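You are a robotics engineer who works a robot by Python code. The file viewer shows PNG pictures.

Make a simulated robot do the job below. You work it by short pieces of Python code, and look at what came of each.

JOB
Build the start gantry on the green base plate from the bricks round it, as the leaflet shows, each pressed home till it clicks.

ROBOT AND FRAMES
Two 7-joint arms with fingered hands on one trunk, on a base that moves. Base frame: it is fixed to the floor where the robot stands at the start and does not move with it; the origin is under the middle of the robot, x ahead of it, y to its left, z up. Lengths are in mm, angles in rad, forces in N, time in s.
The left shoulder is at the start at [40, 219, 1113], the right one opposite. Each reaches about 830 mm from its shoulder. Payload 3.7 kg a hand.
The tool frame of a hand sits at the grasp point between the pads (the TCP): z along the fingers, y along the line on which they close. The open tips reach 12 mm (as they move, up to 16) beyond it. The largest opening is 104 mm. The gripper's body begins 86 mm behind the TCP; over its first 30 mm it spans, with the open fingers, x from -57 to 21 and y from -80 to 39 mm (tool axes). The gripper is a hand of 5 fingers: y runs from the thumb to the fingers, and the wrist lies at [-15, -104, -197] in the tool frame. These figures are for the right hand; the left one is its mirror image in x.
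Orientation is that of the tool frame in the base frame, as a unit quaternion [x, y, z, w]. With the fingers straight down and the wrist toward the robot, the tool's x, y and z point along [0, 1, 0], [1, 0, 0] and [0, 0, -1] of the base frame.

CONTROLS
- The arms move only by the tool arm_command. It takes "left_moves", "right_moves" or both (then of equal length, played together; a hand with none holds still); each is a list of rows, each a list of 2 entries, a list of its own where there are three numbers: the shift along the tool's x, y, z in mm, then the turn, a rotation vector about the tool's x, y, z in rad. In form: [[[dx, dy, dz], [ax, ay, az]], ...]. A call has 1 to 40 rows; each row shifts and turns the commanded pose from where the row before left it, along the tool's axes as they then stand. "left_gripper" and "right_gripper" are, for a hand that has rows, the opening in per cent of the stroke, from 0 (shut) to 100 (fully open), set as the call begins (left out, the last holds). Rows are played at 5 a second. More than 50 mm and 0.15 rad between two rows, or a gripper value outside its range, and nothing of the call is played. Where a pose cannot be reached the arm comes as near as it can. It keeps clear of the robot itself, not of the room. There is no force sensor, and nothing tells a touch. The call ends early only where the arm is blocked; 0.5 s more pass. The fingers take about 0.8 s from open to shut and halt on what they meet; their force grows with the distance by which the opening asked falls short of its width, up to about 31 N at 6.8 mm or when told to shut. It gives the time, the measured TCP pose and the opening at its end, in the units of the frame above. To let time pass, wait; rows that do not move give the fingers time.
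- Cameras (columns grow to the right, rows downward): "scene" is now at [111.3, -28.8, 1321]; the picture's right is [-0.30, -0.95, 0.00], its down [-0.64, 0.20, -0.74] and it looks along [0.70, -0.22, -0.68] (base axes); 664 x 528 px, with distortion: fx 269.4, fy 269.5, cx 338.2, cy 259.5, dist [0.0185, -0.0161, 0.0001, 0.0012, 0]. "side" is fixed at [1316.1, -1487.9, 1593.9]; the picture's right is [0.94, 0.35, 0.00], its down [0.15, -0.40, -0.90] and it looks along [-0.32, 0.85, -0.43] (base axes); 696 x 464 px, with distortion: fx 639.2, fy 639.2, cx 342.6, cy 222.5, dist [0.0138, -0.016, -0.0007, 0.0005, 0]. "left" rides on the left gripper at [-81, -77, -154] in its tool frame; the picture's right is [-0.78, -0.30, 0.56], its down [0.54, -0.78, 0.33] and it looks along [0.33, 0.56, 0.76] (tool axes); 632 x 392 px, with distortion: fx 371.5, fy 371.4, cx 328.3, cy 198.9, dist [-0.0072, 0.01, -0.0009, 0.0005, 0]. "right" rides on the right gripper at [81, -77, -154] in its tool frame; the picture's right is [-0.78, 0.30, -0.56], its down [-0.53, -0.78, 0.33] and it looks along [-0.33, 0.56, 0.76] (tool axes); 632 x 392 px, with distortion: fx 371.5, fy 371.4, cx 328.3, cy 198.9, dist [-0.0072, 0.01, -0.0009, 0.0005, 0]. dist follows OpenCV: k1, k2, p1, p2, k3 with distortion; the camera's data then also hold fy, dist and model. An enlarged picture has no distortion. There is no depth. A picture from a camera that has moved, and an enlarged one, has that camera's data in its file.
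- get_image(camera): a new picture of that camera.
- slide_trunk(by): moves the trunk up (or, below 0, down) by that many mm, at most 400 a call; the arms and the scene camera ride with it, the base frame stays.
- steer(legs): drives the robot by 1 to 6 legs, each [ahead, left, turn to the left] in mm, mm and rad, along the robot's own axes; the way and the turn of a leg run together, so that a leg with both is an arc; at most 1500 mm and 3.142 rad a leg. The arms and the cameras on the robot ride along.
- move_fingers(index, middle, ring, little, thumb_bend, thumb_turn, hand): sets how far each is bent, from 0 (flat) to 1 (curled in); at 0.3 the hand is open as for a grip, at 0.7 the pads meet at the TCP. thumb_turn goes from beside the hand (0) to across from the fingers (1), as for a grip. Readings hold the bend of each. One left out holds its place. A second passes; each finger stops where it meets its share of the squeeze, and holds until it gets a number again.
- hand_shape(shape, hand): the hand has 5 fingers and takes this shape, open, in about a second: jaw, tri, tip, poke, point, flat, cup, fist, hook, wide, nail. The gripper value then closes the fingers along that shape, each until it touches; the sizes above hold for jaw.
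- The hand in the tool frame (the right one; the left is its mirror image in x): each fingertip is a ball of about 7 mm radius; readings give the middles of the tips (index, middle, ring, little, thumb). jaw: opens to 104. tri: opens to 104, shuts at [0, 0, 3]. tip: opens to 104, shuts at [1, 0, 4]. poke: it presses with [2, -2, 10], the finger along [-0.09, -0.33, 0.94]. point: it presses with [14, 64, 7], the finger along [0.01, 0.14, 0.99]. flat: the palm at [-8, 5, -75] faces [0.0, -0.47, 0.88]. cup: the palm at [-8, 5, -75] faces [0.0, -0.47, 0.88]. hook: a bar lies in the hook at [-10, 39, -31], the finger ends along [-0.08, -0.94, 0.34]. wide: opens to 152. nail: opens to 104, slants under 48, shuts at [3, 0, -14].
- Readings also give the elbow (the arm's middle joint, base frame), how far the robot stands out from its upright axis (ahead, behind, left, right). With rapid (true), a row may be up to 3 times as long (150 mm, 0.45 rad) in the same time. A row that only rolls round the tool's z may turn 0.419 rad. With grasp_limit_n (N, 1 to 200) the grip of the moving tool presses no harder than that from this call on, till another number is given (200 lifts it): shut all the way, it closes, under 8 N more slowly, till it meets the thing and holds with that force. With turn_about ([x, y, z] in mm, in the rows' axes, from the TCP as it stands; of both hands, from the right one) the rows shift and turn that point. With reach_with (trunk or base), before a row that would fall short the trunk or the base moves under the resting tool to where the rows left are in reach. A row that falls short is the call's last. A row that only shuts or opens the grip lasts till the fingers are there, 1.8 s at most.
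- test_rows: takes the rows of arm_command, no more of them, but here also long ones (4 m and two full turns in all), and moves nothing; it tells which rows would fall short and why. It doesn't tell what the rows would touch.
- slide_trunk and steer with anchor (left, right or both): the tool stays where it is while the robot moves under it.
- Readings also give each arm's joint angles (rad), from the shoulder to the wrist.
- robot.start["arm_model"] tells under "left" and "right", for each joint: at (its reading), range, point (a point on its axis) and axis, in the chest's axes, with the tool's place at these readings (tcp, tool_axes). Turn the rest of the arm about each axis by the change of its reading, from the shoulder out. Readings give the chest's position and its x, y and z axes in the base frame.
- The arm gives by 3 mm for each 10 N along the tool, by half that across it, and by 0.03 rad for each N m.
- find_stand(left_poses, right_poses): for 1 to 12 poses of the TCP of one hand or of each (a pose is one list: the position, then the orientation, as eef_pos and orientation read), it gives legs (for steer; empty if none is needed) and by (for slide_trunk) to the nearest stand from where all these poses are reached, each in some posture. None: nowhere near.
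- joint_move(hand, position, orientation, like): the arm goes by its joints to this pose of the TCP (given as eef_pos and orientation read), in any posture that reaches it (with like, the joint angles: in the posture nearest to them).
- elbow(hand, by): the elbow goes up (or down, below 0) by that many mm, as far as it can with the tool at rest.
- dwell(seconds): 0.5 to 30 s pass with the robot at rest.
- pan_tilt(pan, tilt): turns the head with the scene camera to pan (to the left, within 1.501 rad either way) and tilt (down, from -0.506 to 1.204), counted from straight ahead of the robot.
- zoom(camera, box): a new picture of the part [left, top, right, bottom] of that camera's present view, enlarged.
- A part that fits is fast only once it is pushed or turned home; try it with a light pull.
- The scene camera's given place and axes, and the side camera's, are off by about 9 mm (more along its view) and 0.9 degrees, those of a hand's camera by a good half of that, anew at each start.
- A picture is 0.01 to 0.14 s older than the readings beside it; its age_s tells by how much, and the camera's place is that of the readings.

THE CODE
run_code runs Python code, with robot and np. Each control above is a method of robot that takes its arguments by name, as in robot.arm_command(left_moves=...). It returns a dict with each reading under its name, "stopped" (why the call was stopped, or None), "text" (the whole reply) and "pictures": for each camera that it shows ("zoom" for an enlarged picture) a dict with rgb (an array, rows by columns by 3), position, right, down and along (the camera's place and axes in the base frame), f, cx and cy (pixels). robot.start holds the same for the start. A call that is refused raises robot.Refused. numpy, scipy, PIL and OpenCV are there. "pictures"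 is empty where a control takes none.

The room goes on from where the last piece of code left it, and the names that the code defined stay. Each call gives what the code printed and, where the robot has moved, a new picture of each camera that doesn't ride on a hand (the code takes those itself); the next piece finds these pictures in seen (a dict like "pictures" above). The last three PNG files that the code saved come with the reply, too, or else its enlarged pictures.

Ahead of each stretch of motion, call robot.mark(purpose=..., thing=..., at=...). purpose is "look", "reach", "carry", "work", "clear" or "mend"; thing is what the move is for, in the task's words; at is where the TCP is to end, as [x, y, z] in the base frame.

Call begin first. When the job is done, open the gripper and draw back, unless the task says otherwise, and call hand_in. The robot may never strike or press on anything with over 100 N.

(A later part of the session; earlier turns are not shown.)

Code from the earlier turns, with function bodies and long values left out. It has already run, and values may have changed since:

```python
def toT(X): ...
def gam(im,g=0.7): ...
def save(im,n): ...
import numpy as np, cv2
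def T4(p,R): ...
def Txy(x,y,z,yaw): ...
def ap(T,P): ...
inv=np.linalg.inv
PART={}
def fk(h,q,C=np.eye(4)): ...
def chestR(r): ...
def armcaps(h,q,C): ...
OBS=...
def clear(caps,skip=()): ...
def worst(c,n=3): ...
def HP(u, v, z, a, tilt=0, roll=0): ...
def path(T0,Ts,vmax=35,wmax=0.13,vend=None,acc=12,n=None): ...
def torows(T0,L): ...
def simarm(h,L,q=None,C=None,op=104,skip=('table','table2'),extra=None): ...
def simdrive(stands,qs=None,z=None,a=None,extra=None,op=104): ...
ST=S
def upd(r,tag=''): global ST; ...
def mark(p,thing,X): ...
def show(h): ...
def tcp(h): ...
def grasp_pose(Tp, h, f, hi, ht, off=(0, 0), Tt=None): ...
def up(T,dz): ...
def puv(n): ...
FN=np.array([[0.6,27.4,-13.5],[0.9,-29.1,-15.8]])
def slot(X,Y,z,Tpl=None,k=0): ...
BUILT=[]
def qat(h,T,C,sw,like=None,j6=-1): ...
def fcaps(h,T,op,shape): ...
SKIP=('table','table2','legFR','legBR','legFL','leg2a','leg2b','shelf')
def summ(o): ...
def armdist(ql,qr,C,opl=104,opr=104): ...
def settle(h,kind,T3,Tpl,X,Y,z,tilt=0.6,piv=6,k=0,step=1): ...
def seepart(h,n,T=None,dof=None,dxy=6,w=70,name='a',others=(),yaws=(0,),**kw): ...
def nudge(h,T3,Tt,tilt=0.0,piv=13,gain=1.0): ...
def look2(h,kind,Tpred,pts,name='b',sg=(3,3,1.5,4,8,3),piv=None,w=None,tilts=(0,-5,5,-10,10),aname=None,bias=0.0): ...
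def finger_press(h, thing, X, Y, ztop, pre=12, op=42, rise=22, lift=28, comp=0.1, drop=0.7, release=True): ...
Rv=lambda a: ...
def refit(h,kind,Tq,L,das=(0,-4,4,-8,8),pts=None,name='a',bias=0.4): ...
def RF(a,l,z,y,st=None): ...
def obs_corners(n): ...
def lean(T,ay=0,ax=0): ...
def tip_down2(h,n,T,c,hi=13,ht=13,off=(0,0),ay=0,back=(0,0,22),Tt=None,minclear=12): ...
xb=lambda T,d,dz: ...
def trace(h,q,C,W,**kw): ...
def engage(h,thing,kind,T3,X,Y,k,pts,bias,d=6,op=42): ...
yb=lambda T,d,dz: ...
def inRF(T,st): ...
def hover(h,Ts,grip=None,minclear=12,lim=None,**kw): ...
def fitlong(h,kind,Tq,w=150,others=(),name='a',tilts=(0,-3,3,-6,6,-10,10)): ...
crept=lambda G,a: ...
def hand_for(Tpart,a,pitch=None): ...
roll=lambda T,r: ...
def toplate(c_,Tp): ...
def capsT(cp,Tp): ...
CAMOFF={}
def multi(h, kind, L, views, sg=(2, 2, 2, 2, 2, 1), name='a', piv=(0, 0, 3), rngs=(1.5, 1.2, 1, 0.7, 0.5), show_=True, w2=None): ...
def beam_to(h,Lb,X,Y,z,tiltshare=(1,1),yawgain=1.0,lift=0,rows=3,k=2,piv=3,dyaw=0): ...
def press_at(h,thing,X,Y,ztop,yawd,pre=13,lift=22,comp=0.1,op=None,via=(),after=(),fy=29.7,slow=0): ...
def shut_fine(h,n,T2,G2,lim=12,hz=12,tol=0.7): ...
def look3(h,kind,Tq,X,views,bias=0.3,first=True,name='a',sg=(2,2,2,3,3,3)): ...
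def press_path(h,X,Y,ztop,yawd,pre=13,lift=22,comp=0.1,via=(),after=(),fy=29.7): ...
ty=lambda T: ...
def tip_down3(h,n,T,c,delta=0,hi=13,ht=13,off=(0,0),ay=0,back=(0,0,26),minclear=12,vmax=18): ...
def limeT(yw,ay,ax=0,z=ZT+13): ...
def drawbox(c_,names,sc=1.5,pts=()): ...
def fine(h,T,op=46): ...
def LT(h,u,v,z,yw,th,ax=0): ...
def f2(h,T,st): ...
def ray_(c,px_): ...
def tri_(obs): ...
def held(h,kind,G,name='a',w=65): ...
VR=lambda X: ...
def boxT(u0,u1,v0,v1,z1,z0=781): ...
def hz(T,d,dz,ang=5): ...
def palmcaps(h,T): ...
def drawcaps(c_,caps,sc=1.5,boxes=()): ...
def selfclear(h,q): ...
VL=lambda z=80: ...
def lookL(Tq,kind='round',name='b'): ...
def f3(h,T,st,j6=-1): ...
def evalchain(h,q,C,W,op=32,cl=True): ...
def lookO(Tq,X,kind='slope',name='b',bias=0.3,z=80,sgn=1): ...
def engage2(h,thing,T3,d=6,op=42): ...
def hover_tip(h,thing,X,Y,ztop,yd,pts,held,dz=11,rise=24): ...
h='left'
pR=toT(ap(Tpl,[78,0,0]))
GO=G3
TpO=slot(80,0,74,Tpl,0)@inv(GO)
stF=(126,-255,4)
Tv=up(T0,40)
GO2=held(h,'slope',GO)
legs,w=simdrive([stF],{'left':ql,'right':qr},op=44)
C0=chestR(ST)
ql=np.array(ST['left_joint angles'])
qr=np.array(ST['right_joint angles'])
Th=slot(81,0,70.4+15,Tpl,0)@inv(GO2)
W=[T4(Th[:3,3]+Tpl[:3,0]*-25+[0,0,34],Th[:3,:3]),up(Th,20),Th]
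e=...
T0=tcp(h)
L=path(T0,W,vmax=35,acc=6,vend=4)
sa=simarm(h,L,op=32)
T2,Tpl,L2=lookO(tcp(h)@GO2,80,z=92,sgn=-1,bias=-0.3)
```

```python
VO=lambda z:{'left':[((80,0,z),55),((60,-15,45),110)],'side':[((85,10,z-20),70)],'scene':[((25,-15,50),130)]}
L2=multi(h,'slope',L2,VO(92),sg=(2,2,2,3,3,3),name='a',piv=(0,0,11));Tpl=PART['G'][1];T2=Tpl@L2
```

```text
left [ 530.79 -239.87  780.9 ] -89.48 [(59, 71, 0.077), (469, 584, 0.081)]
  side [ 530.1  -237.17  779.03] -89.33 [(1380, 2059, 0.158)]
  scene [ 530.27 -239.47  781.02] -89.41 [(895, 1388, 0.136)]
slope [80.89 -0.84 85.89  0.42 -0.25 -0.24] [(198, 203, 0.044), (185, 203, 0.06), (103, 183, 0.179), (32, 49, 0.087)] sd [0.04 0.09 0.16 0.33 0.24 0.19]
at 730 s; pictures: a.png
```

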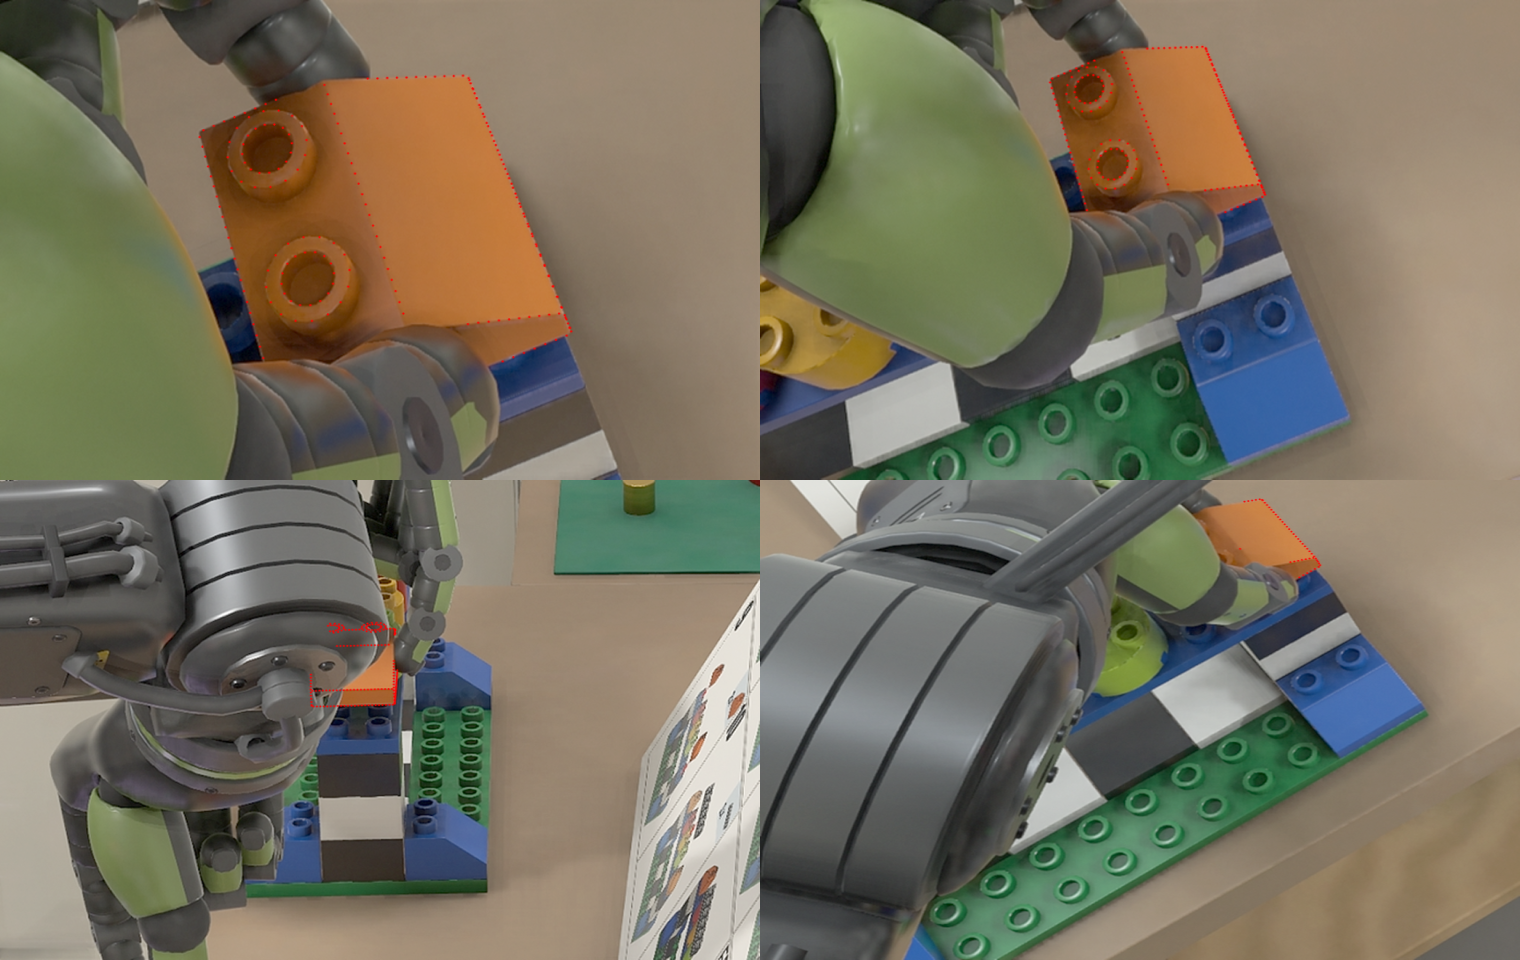

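```python
Tq=settle(h,'slope',T2,Tpl,80,0,70.4+3.8,tilt=0.6,piv=11,k=0,step=4)
def lookR(Tq,name='a'):
    T2,Tpl,c2=look2(h,'slope',Tq,[(56,-10,65),(64,-30,15)],name=None,bias=-0.1)
    L=multi(h,'slope',inv(Tpl)@T2,VO(82),sg=(2,2,2,3,3,3),name=name,piv=(0,0,11));return PART['G'][1]@L,PART['G'][1],L
T3,Tpl,L3=lookR(Tq)
```

```text
move [ 4.88  0.65 10.67  0.16  0.16 -0.31]
left tcp [ 533.71 -315.65  871.3 ] ypr [  1.38  -0.89 -20.28] w 26.4 elbow [281.11  -6.37 932.2 ] q [ 0.39  0.09 -0.95  1.92 -0.01 -1.43  1.11] chest [ 127.2  -249.97    3.35] 1220.7 t 730.9
asm left [ 529.76 -240.13  781.77] yaw -89.34 tilt [ 0.04 -0.16] [(417, 508, 0.08), (387, 456, 0.07)] sd [0.06 0.08 0.21 0.05]
slope [(196, 203, 0.044)] in plate [79.87  0.71 74.71 -0.16 -0.09  0.21] tips in plate [ 78.3  21.6  86.8  77.9 -20.4  86.2]
  left [ 529.85 -240.15  781.81] -89.36 [(76, 88, 0.072), (472, 593, 0.088)]
  side [ 529.84 -236.52  778.64] -89.31 [(1246, 1871, 0.17)]
  scene [ 530.4  -239.36  780.82] -89.38 [(867, 1346, 0.142)]
slope [79.85  0.76 74.61 -0.11 -0.11  0.24] [(195, 203, 0.042), (183, 203, 0.069), (103, 178, 0.185), (28, 43, 0.11)] sd [0.04 0.09 0.14 0.33 0.24 0.19]
at 731 s; pictures: scene, side, a.png
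```

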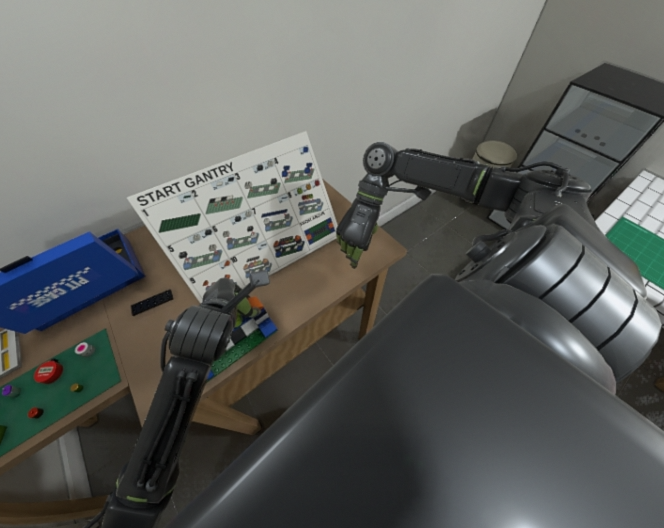

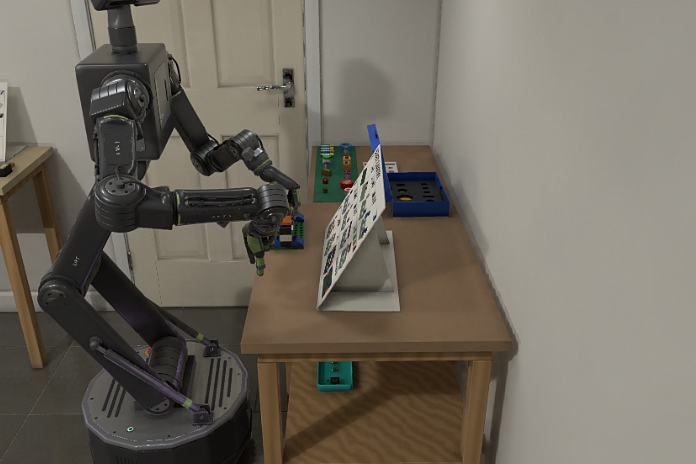

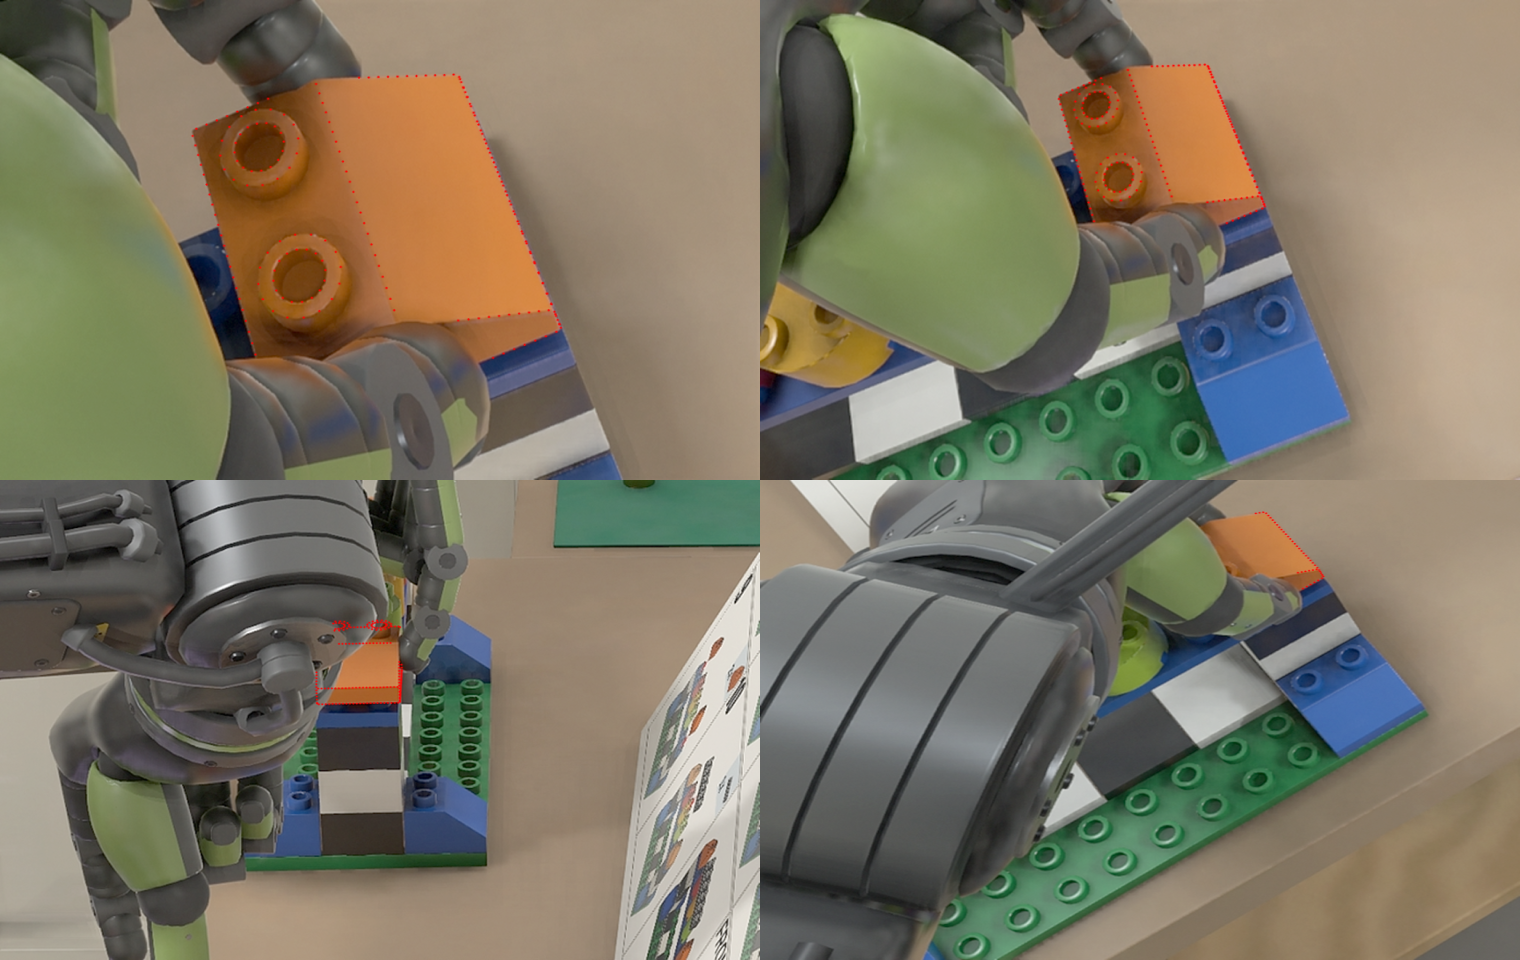

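```python
Tq=nudge(h,T3,slot(80.05,-0.1,73.9,Tpl,0),tilt=0.0,piv=12)
T3,Tpl,L3=lookR(Tq)
```

```text
move [ 0.03 -0.88  0.73  0.08 -0.    0.22]
left tcp [ 532.66 -316.08  870.6 ] ypr [  0.88  -1.02 -20.11] w 26.4 elbow [283.68  -1.05 934.6 ] q [ 0.4   0.1  -0.97  1.93  0.   -1.43  1.12] chest [ 127.29 -250.      3.35] 1220.6 t 731.5
asm left [ 531.17 -241.68  781.33] yaw -89.50 tilt [ 0.07 -0.08] [(445, 533, 0.08), (398, 453, 0.074)] sd [0.06 0.08 0.2  0.05]
slope [(193, 204, 0.047)] in plate [80.11 -0.18 74.04  0.08 -0.38  0.18] tips in plate [ 78.5  20.6  86.   77.9 -21.4  85.3]
  left [ 531.23 -241.69  781.48] -89.49 [(76, 91, 0.091), (471, 593, 0.089)]
  side [ 529.79 -237.24  779.03] -89.35 [(1253, 1855, 0.173)]
  scene [ 530.04 -239.23  781.07] -89.42 [(821, 1318, 0.138)]
slope [80.03 -0.2  73.98  0.01 -0.39  0.15] [(198, 204, 0.051), (183, 204, 0.06), (112, 183, 0.13), (34, 42, 0.162)] sd [0.04 0.08 0.13 0.31 0.24 0.19]
at 732 s; pictures: scene, side, a.png
```

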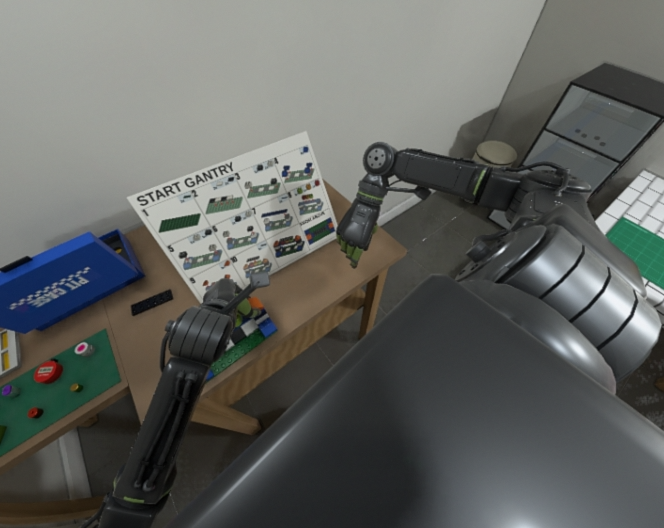

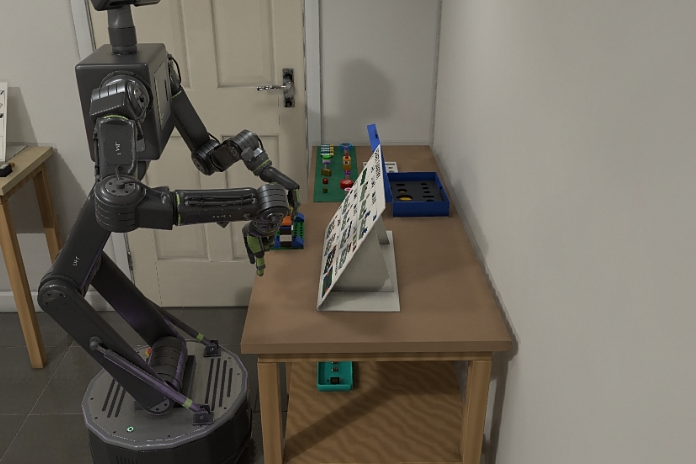

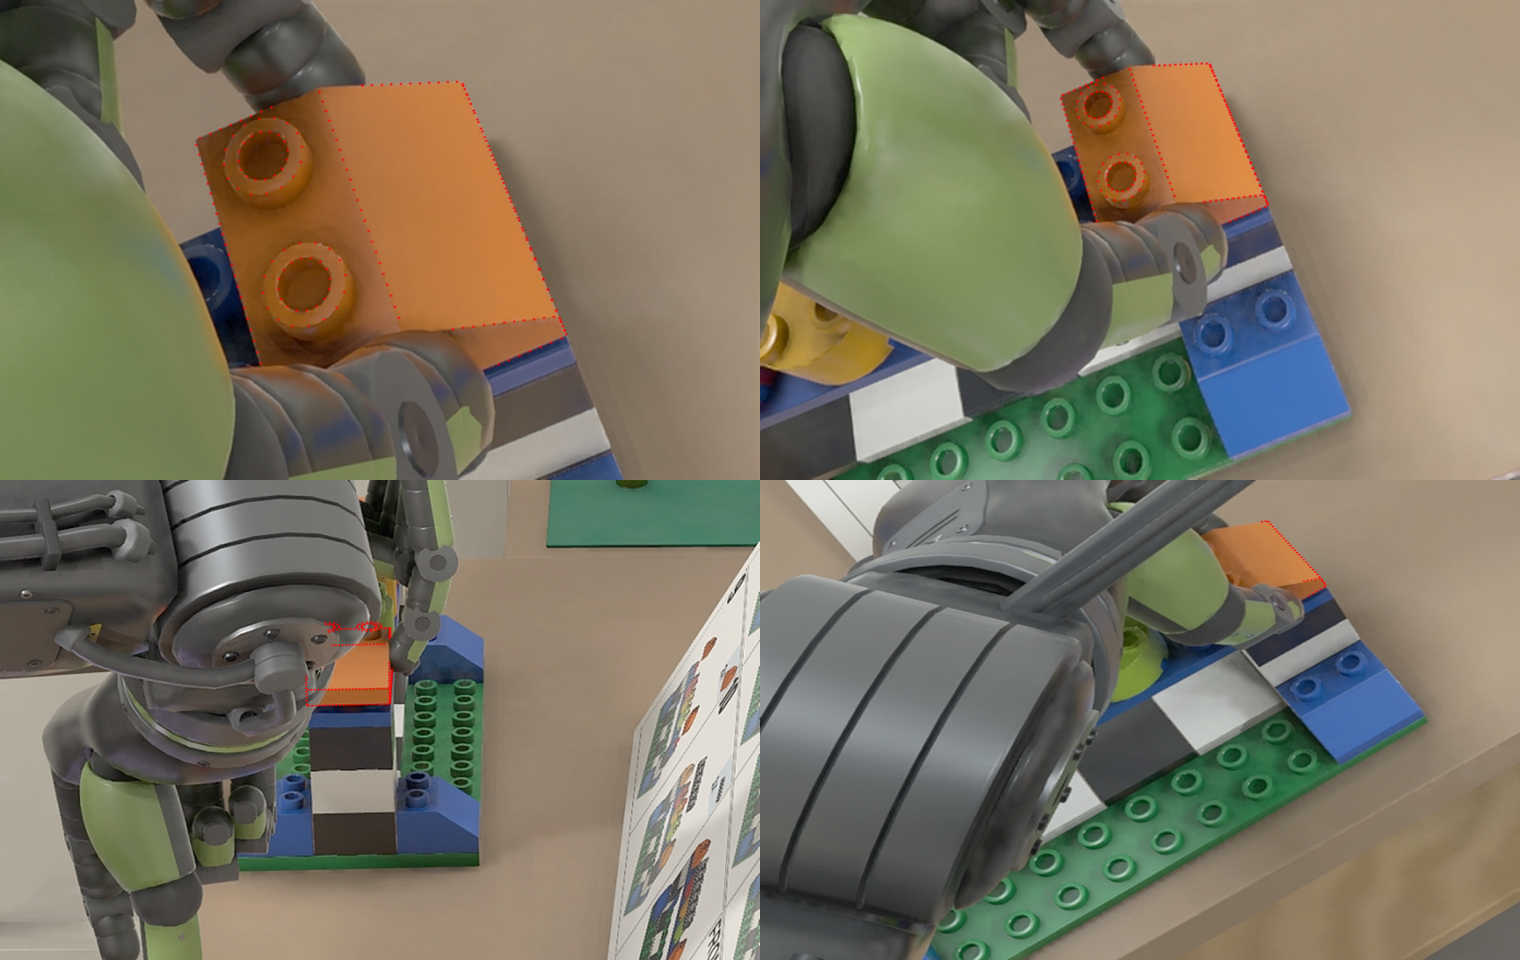

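```python
T0=tcp(h);mark('work','second orange slope brick',up(T0,-1.5)[:3,3])
upd(robot.arm_command(left_moves=torows(T0,[up(T0,-1.8),up(T0,-3.5),up(T0,-1.5)])),'go');print('went',T0[2,3]-tcp(h)[2,3])
mark('clear','second orange slope brick',tcp(h)[:3,3])
upd(robot.arm_command(left_moves=[[[0,0,0],[0,0,0]]],left_gripper=42,grasp_limit_n=200),'go');show(h)
T4_,Tpl,L4=lookR(Tpl@Txy(80,0,73.5,0))
```

```text
went -0.03509660128577252
left tcp [ 530.83 -315.52  868.6 ] ypr [  0.85  -0.86 -20.07] w 44.0 elbow [281.87  -0.72 933.  ] q [ 0.39  0.11 -0.97  1.93  0.   -1.43  1.12] chest [ 127.2  -249.97    3.35] 1220.5 t 733.6
asm left [ 530.42 -240.92  781.74] yaw -89.60 tilt [ 0.09 -0.08] [(324, 388, 0.089), (331, 383, 0.072)] sd [0.06 0.09 0.23 0.06]
slope [(237, 251, 0.066)] in plate [80.1  -0.22 73.76  0.03 -1.09  0.33] tips in plate [ 76.9  30.5  82.7  76.8 -29.4  82.8]
  left [ 530.46 -240.93  781.79] -89.60 [(86, 105, 0.077), (414, 529, 0.085)]
  side [ 529.78 -236.43  778.6 ] -89.45 [(1349, 2002, 0.177)]
  scene [ 530.02 -239.35  780.98] -89.62 [(798, 1303, 0.152)]
slope [80.13 -0.21 73.75  0.02 -1.12  0.23] [(238, 251, 0.066), (225, 251, 0.085), (151, 249, 0.16), (50, 55, 0.183)] sd [0.04 0.07 0.12 0.27 0.25 0.19]
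at 734 s; pictures: scene, side, a.png
```

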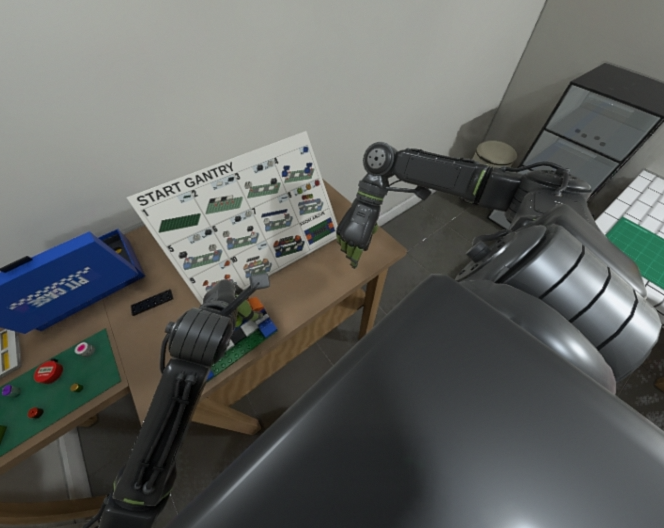

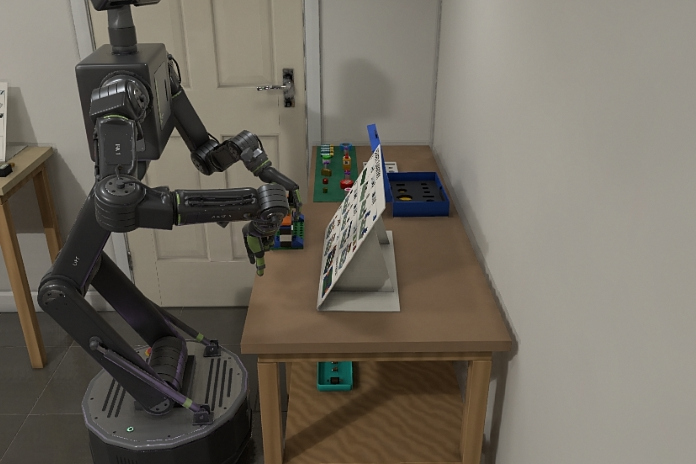

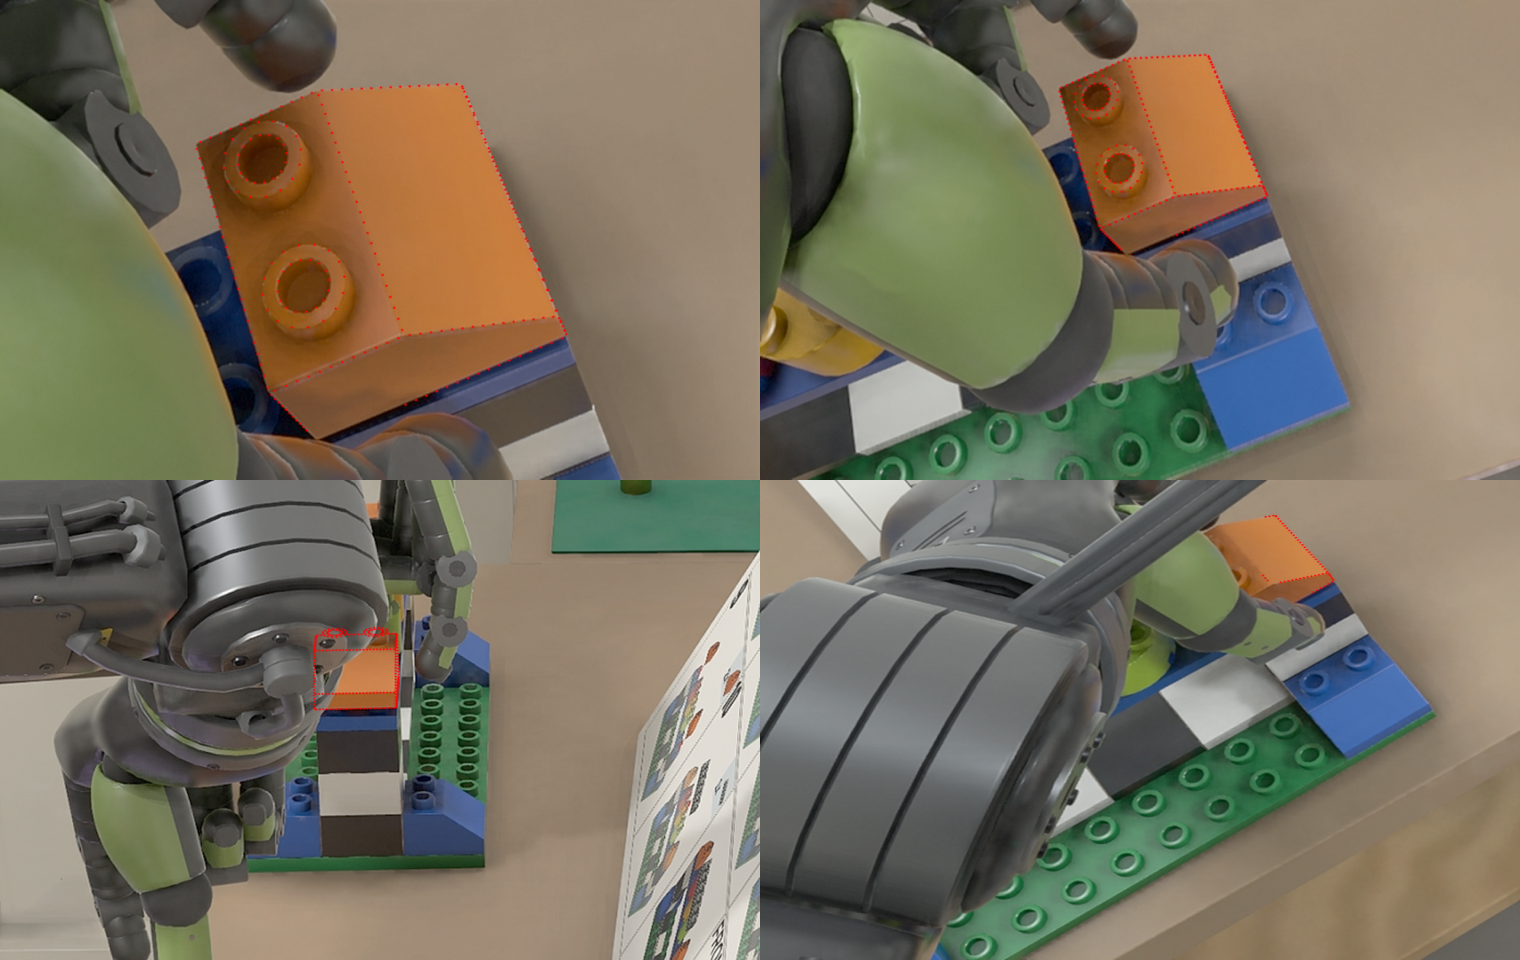

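```python
hover_tip(h,'second orange slope brick',80.0,0,89.6,-6,[(56,-10,65),(64,-30,15)],[('slope',L4)],dz=14,rise=27)
print(np.array(ST['left_fingertips'])[0])
```

```text
7 0.2 [(91, 'leaf', 'fing', 0)]
left tcp [ 500.31 -317.6   896.1 ] ypr [-5.67 -0.09  0.07] w 43.9 elbow [323.16 -42.5  951.8 ] q [ 0.54 -0.02 -1.13  1.93 -0.07 -1.82  0.97] chest [ 127.27 -250.32    3.35] 1220.5 t 735.4
asm left [ 530.53 -240.24  781.26] yaw -89.53 tilt [ 0.11 -0.15] [(567, 702, 0.064), (550, 660, 0.067)] sd [0.09 0.11 0.21 0.06]
tips [ 80.41  -1.19 109.78  73.8  -60.73 110.56]
[ 0.1 29.7  4.6]
at 735 s; pictures: scene, side, 3468_zoom.png, 3470_zoom.png
```

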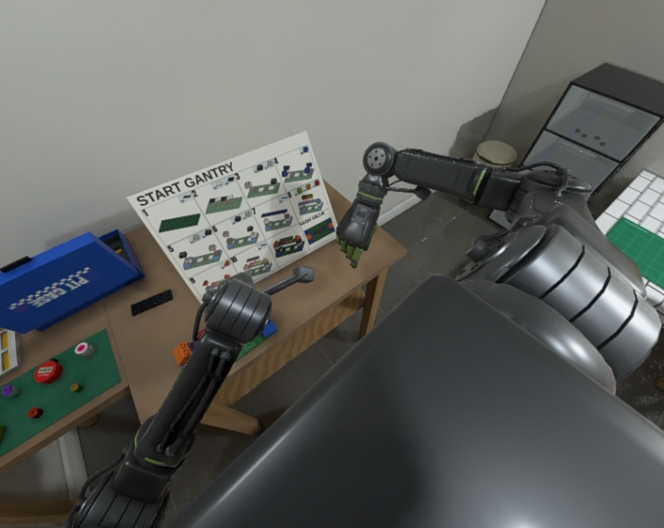

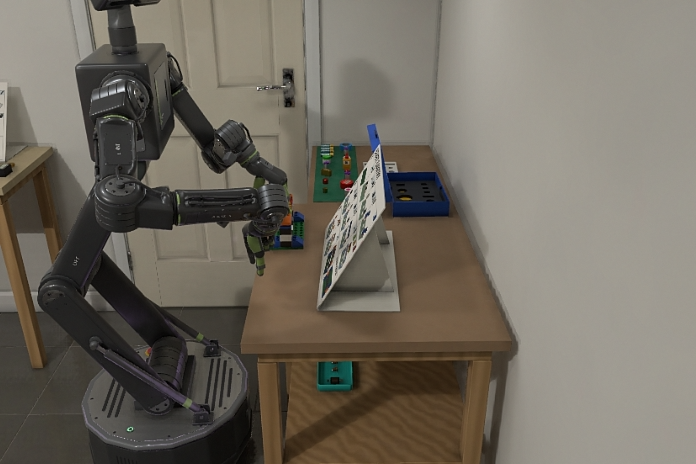

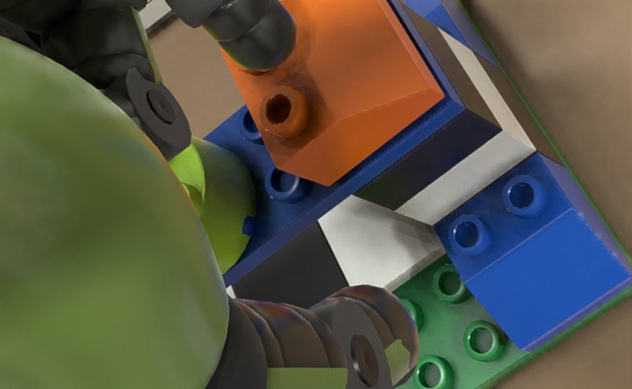

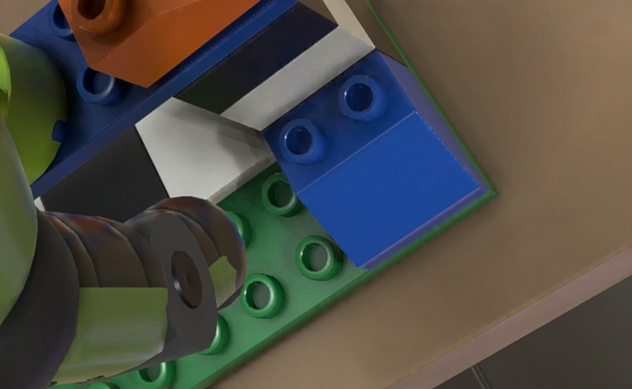

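```python
press_at(h,'second orange slope brick',80.1,0,89.6,-6,lift=22)
Tpl=PART['G'][1]
T2,Tpl,c2=look2(h,'slope',Tpl@Txy(80,0,70.4,0),[(56,-10,65),(64,-30,15)],name=None,bias=-0.2)
L5=multi(h,'slope',inv(Tpl)@T2,{'left':[((80,0,78),55),((65,-15,45),110)],'side':[((85,10,62),70)]},sg=(2,2,2,3,3,3),name='a',piv=(0,0,11))
```

```text
12 0.18 [(115, 'leaf', 'fing', 6)]
left tcp [ 502.49 -317.33  904.5 ] ypr [-5.92  0.16  0.02] w 44.0 elbow [325.85 -43.85 957.6 ] q [ 0.56 -0.03 -1.11  1.94 -0.04 -1.84  0.97] chest [ 127.27 -250.32    3.35] 1220.5 t 738.2
[  0.1  29.7   4.6   0.2 -30.2   3.5]
asm left [ 530.15 -240.12  781.22] yaw -89.55 tilt [ 0.08 -0.23] [(607, 709, 0.058), (551, 645, 0.062)] sd [0.09 0.12 0.22 0.06]
slope [(171, 190, 0.036)] in plate [80.17 -0.4  70.92  0.04  0.17  0.11] tips in plate [ 80.    0.8 118.4  73.2 -58.7 119.3]
  left [ 530.18 -240.13  781.3 ] -89.52 [(307, 351, 0.087), (652, 846, 0.091)]
  side [ 529.54 -235.67  778.42] -89.45 [(1597, 2427, 0.165)]
slope [80.04 -0.09 70.6   0.21  0.12 -0.04] [(221, 228, 0.05), (196, 228, 0.05), (127, 247, 0.204)] sd [0.06 0.09 0.14 0.28 0.31 0.2 ]
at 738 s; pictures: scene, side, a.png
```

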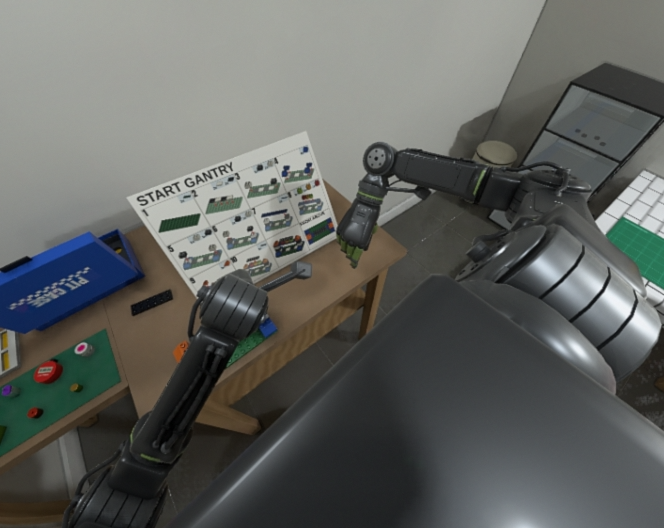

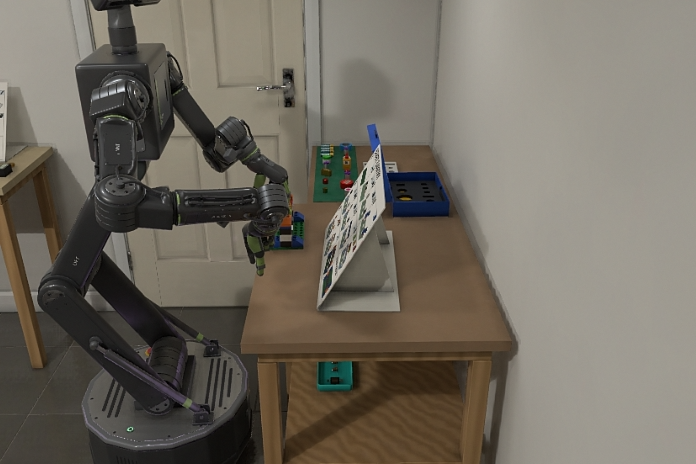

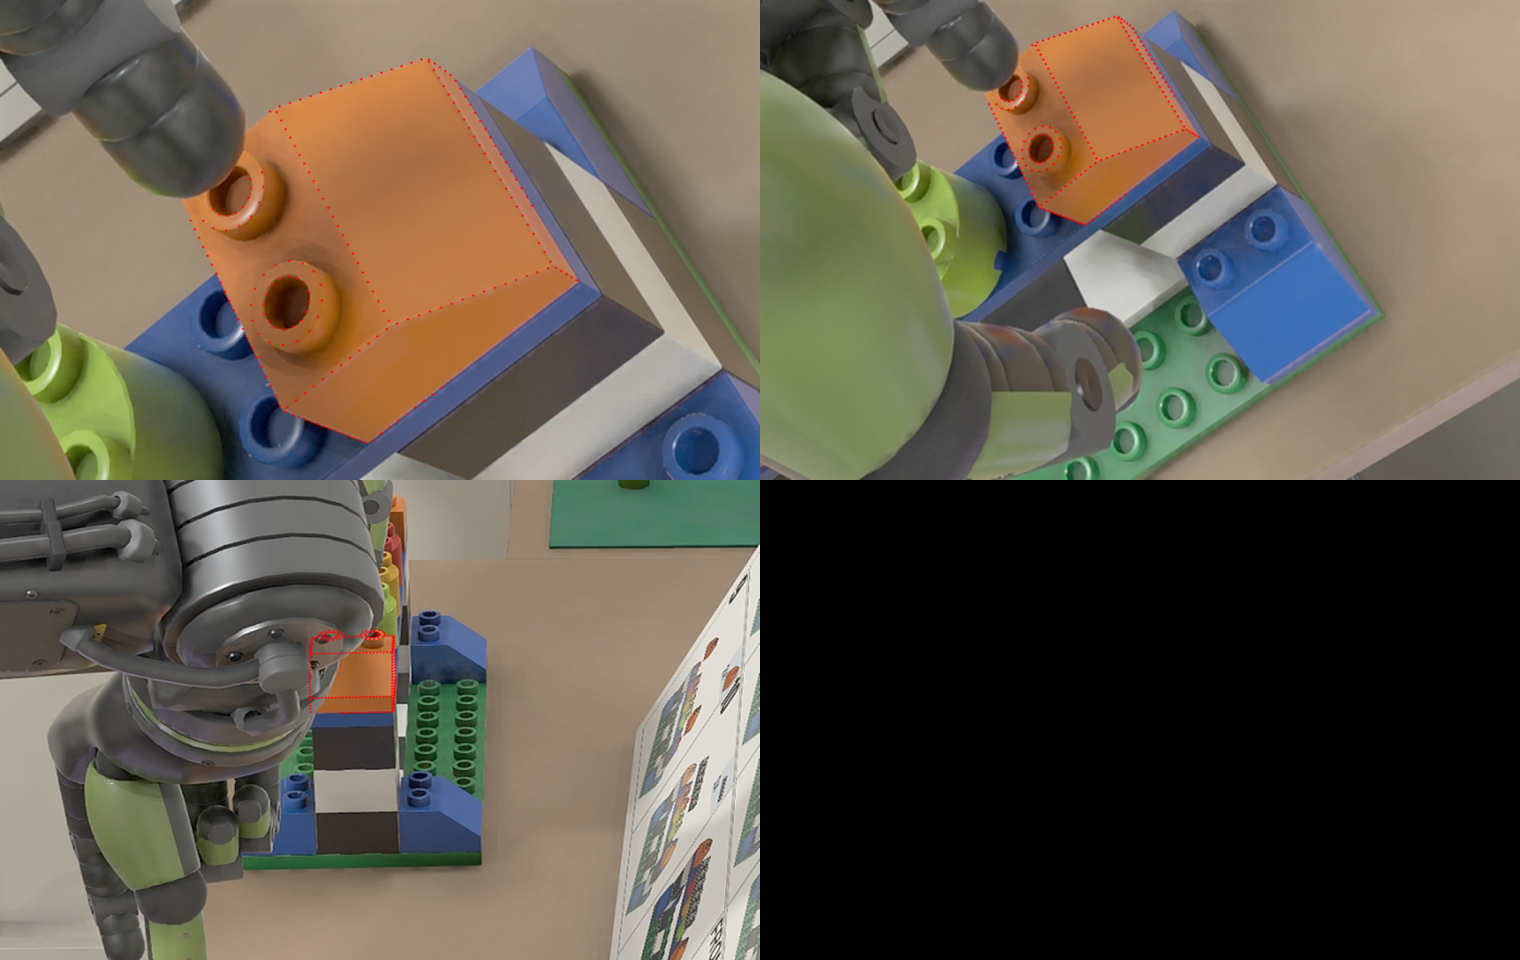

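```python
BUILT.append(('O2',Txy(80,0,70.4,0)))
print(FN);h='left';Tk=PART['K6'][1];print(puv('K6'))
f=FN*[-1,1,1];Tg=grasp_pose(Tk,h,f,5.5,6.8,off=(1.5,-1.0));print(toT(Tg[:3,3]),ty(Tg),toT(Tg[:3,2]))
for x in fcaps(h,np.eye(4),39.5,'nail'): print(x[0],np.round(x[1]),np.round(x[2]),x[3])
def nailfine(h,T,w=None):
    s=1 if h=='right' else -1;t=lambda x,y,z:ap(T,[s*x,y,z]);f=FN if w is None else w
    return [('i1',t(*f[0]),t(*(f[0]+[2,20,-4])),7.5),('i2',t(*(f[0]+[2,20,-4])),t(5,f[0][1]+33,-42),9),('i3',t(5,f[0][1]+33,-42),t(12,20,-75),12),('t1',t(*f[1]),t(*(f[1]+[-1,-24,-3])),8.5),('t2',t(*(f[1]+[-1,-24,-3])),t(0,-45,-55),10)]+fine(h,T)[3:]
C0=chestR(ST)
for dz in (0,15,30,60):
    X=up(Tg,dz);q=qat(h,X,C0,-50);print(dz,worst(clear(nailfine(h,X)+armcaps(h,q,C0),skip=SKIP),4))
print(f3(h,Tg,(127,-250,3.35)))
```

```text
[[  0.6  27.4 -13.5]
 [  0.9 -29.1 -15.8]]
(np.float64(751.0711360295952), np.float64(-126.90435361471356), np.float64(80.32108766612552))
[ 751.56 -124.71  771.6 ] -9.983182510353867 [ 0.02 -0.   -1.  ]
fing [  0.  28. -14.] [ -3.  46. -18.] 9
fing [ -3.  46. -18.] [ -6.  58. -42.] 10
fing [ -6.  58. -42.] [-12.  25. -78.] 11
fing [ -1. -29. -15.] [  2. -50. -18.] 9
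fing [  2. -50. -18.] [ -3. -45. -85.] 12
fing [ 14.  36. -22.] [ 46.  26. -30.] 11
fing [ 46.  26. -30.] [ 45.  20. -82.] 11
fing [ 12.   8. -26.] [ 42.   0. -36.] 10
0 [(0, 'lid', 'i3'), (22, 'case', 'i3'), (35, 'leaf', 'cam'), (87, 'pot', 'lit')]
15 [(-7, 'lid', 'i3'), (22, 'case', 'i3'), (41, 'leaf', 'cam'), (89, 'pot', 'lit')]
30 [(-11, 'lid', 'i3'), (25, 'case', 'i3'), (47, 'leaf', 'cam'), (94, 'pot', 'lit')]
60 [(-12, 'lid', 'i3'), (42, 'case', 'i2'), (61, 'leaf', 'cam'), (109, 'pot', 'lit')]
(562, '-80:0.37/19lid -70:0.44/19lid -60:0.50/19lid -50:0.56/19lid -40:0.61/19lid -30:0.65/19lid -20:0.67/19lid -10:0.69/19lid 0:0.69/19lid 10:0.67/19lid 20:0.55/19lid 30:0.38/19lid 40:0.21/19lid')
at 738 s; pictures: none, as the robot has not moved
```

```python
Tk=PART['K6'][1];fo=np.array([[-0.3,33,4.0],[-0.3,-33,3.0]])
def rake_pose(Tk,fo,gap=3.5,hz=8.2):
    Tg=grasp_pose(Tk,h,fo,hz,hz+0.5,off=(0,(16+7+gap)-abs(fo[0,1]-fo[1,1])/2));return Tg
Tr=rake_pose(Tk,fo);print(ap(inv(Tk)@Tr,fo).ravel(),toT(Tr[:3,3]),ty(Tr))
Tpre=yb(up(Tr,45),-25,0)
W=[HP(560,-190,908,-8),HP(665,-118,880,-10),Tpre]
ql=np.array(ST['left_joint angles']);print(evalchain(h,ql,C0,W,op=52))
OBS['model']=(Tpl@Txy(0,0,47,0),np.array([96,48,47.]));L=path(tcp(h),W,vmax=35,acc=6);print(len(L),simarm(h,L,op=52));del OBS['model']
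for X in (Tpre,up(Tr,16),Tr,yb(Tr,-44,0)):
    q=qat(h,X,C0,-50);print(worst(clear(fine(h,X,52)+armcaps(h,q,C0),skip=SKIP),3))
Tk2=T4(Tk[:3,3]-40*Tr[:3,1]*[1,1,0],Tk[:3,:3]);Tg=grasp_pose(Tk2,h,FN*[-1,1,1],5.5,6.8,off=(1.5,-1.0))
for dz in (0,30,60,120):
    X=up(Tg,dz);q=qat(h,X,C0,-50);print(dz,worst(clear(nailfine(h,X)+armcaps(h,q,C0),skip=SKIP),3))
```

```text
[  0.  -26.5   8.2   0.   39.5   8.7] [ 744.69 -125.51  792.04] -9.67891233387446
{'n': 11, 'mg': 0.17, 'j6': 1.13, 'j2': 1.17, 'step': 0.17, 'w': (28, 'lid', 'idx'), 'sw': -48, 'q': array([ 0.74,  0.28, -0.77,  1.32,  0.41, -1.13,  0.44])}
15 {'q': array([ 0.74,  0.28, -0.77,  1.32,  0.41, -1.13,  0.44]), 'err': np.float64(0.0), 'margin': np.float64(0.18), 'sw': -49, 'worst': [(16, 'model', 'fing', 8), (29, 'lid', 'fing', 14), (80, 'case', 'fing', 14)]}
[(28, 'lid', 'idx'), (80, 'case', 'idx'), (86, 'leaf', 'idx')]
[(10, 'lid', 'idx'), (47, 'case', 'idx'), (53, 'leaf', 'cam')]
[(14, 'lid', 'idx'), (44, 'case', 'idx'), (46, 'leaf', 'cam')]
[(56, 'lid', 'idx'), (79, 'pot', 'lit'), (83, 'leaf', 'cam')]
0 [(34, 'lid', 'i3'), (61, 'case', 'i3'), (67, 'leaf', 'cam')]
30 [(28, 'lid', 'i3'), (63, 'case', 'i3'), (80, 'leaf', 'cam')]
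60 [(21, 'lid', 'i3'), (75, 'case', 'i3'), (87, 'leaf', 'i3')]
120 [(8, 'lid', 'i3'), (87, 'leaf', 'i3'), (109, 'case', 'i2')]
at 738 s; pictures: none, as the robot has not moved
```

```python
mark('reach','black 2x6 plate',Tr[:3,3])
upd(robot.hand_shape(shape='nail',hand='left'),'sh');print(np.array(ST['left_fingertips']).ravel())
W=[HP(545,-215,916,-8),HP(660,-120,890,-10),Tpre]
T0=tcp(h);L=path(T0,W,vmax=35,acc=6);OBS['model']=(Tpl@Txy(0,0,47,0),np.array([96,48,47.]));sa=simarm(h,L,op=52);del OBS['model'];print(len(L),sa)
assert sa['worst'][0][0]>10 and sa['margin']>0.1
upd(robot.arm_command(left_moves=torows(T0,L),left_gripper=50),'go');show(h);print(np.array(ST['left_fingertips']).ravel())
T,c,G=seepart(h,'K6',dxy=6,w=130,yaws=(0,-2,2))
save(gam(robot.get_image(camera='left')['pictures']['left']['rgb'],0.7),'b')
```

```text
[  0.1  58.3   2.6   8.7  -4.6 -47.5  24.5  -7.6 -54.2  35.5  -7.8 -61.5   0.  -59.2   1.2]
15 {'q': array([ 0.73,  0.27, -0.76,  1.32,  0.4 , -1.13,  0.43]), 'err': np.float64(0.0), 'margin': np.float64(0.18), 'sw': -49, 'worst': [(15, 'lid', 'fing', 14), (35, 'model', 'fing', 0), (73, 'case', 'fing', 14)]}
left tcp [ 718.89 -121.87  837.3 ] ypr [-9.68 -0.23 -0.11] w 52.7 elbow [ 366.49   62.3  1006.  ] q [ 0.74  0.28 -0.78  1.34  0.41 -1.14  0.45] chest [ 127.59 -248.28    3.35] 1221.0 t 742.6
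[  0.1  32.8 -10.6   9.8  -3.1 -47.2  24.5  -7.6 -54.2  35.5  -7.8 -61.5  -1.1 -33.1 -12. ]
K6 left [ 751.52 -129.04  780.73] yaw 80.28 [(590, 687, 0.074)] tips in part [ 1.32 -0.38 66.62  0.19 65.53 67.69]
at 743 s; pictures: scene, side, a.png, b.png
```

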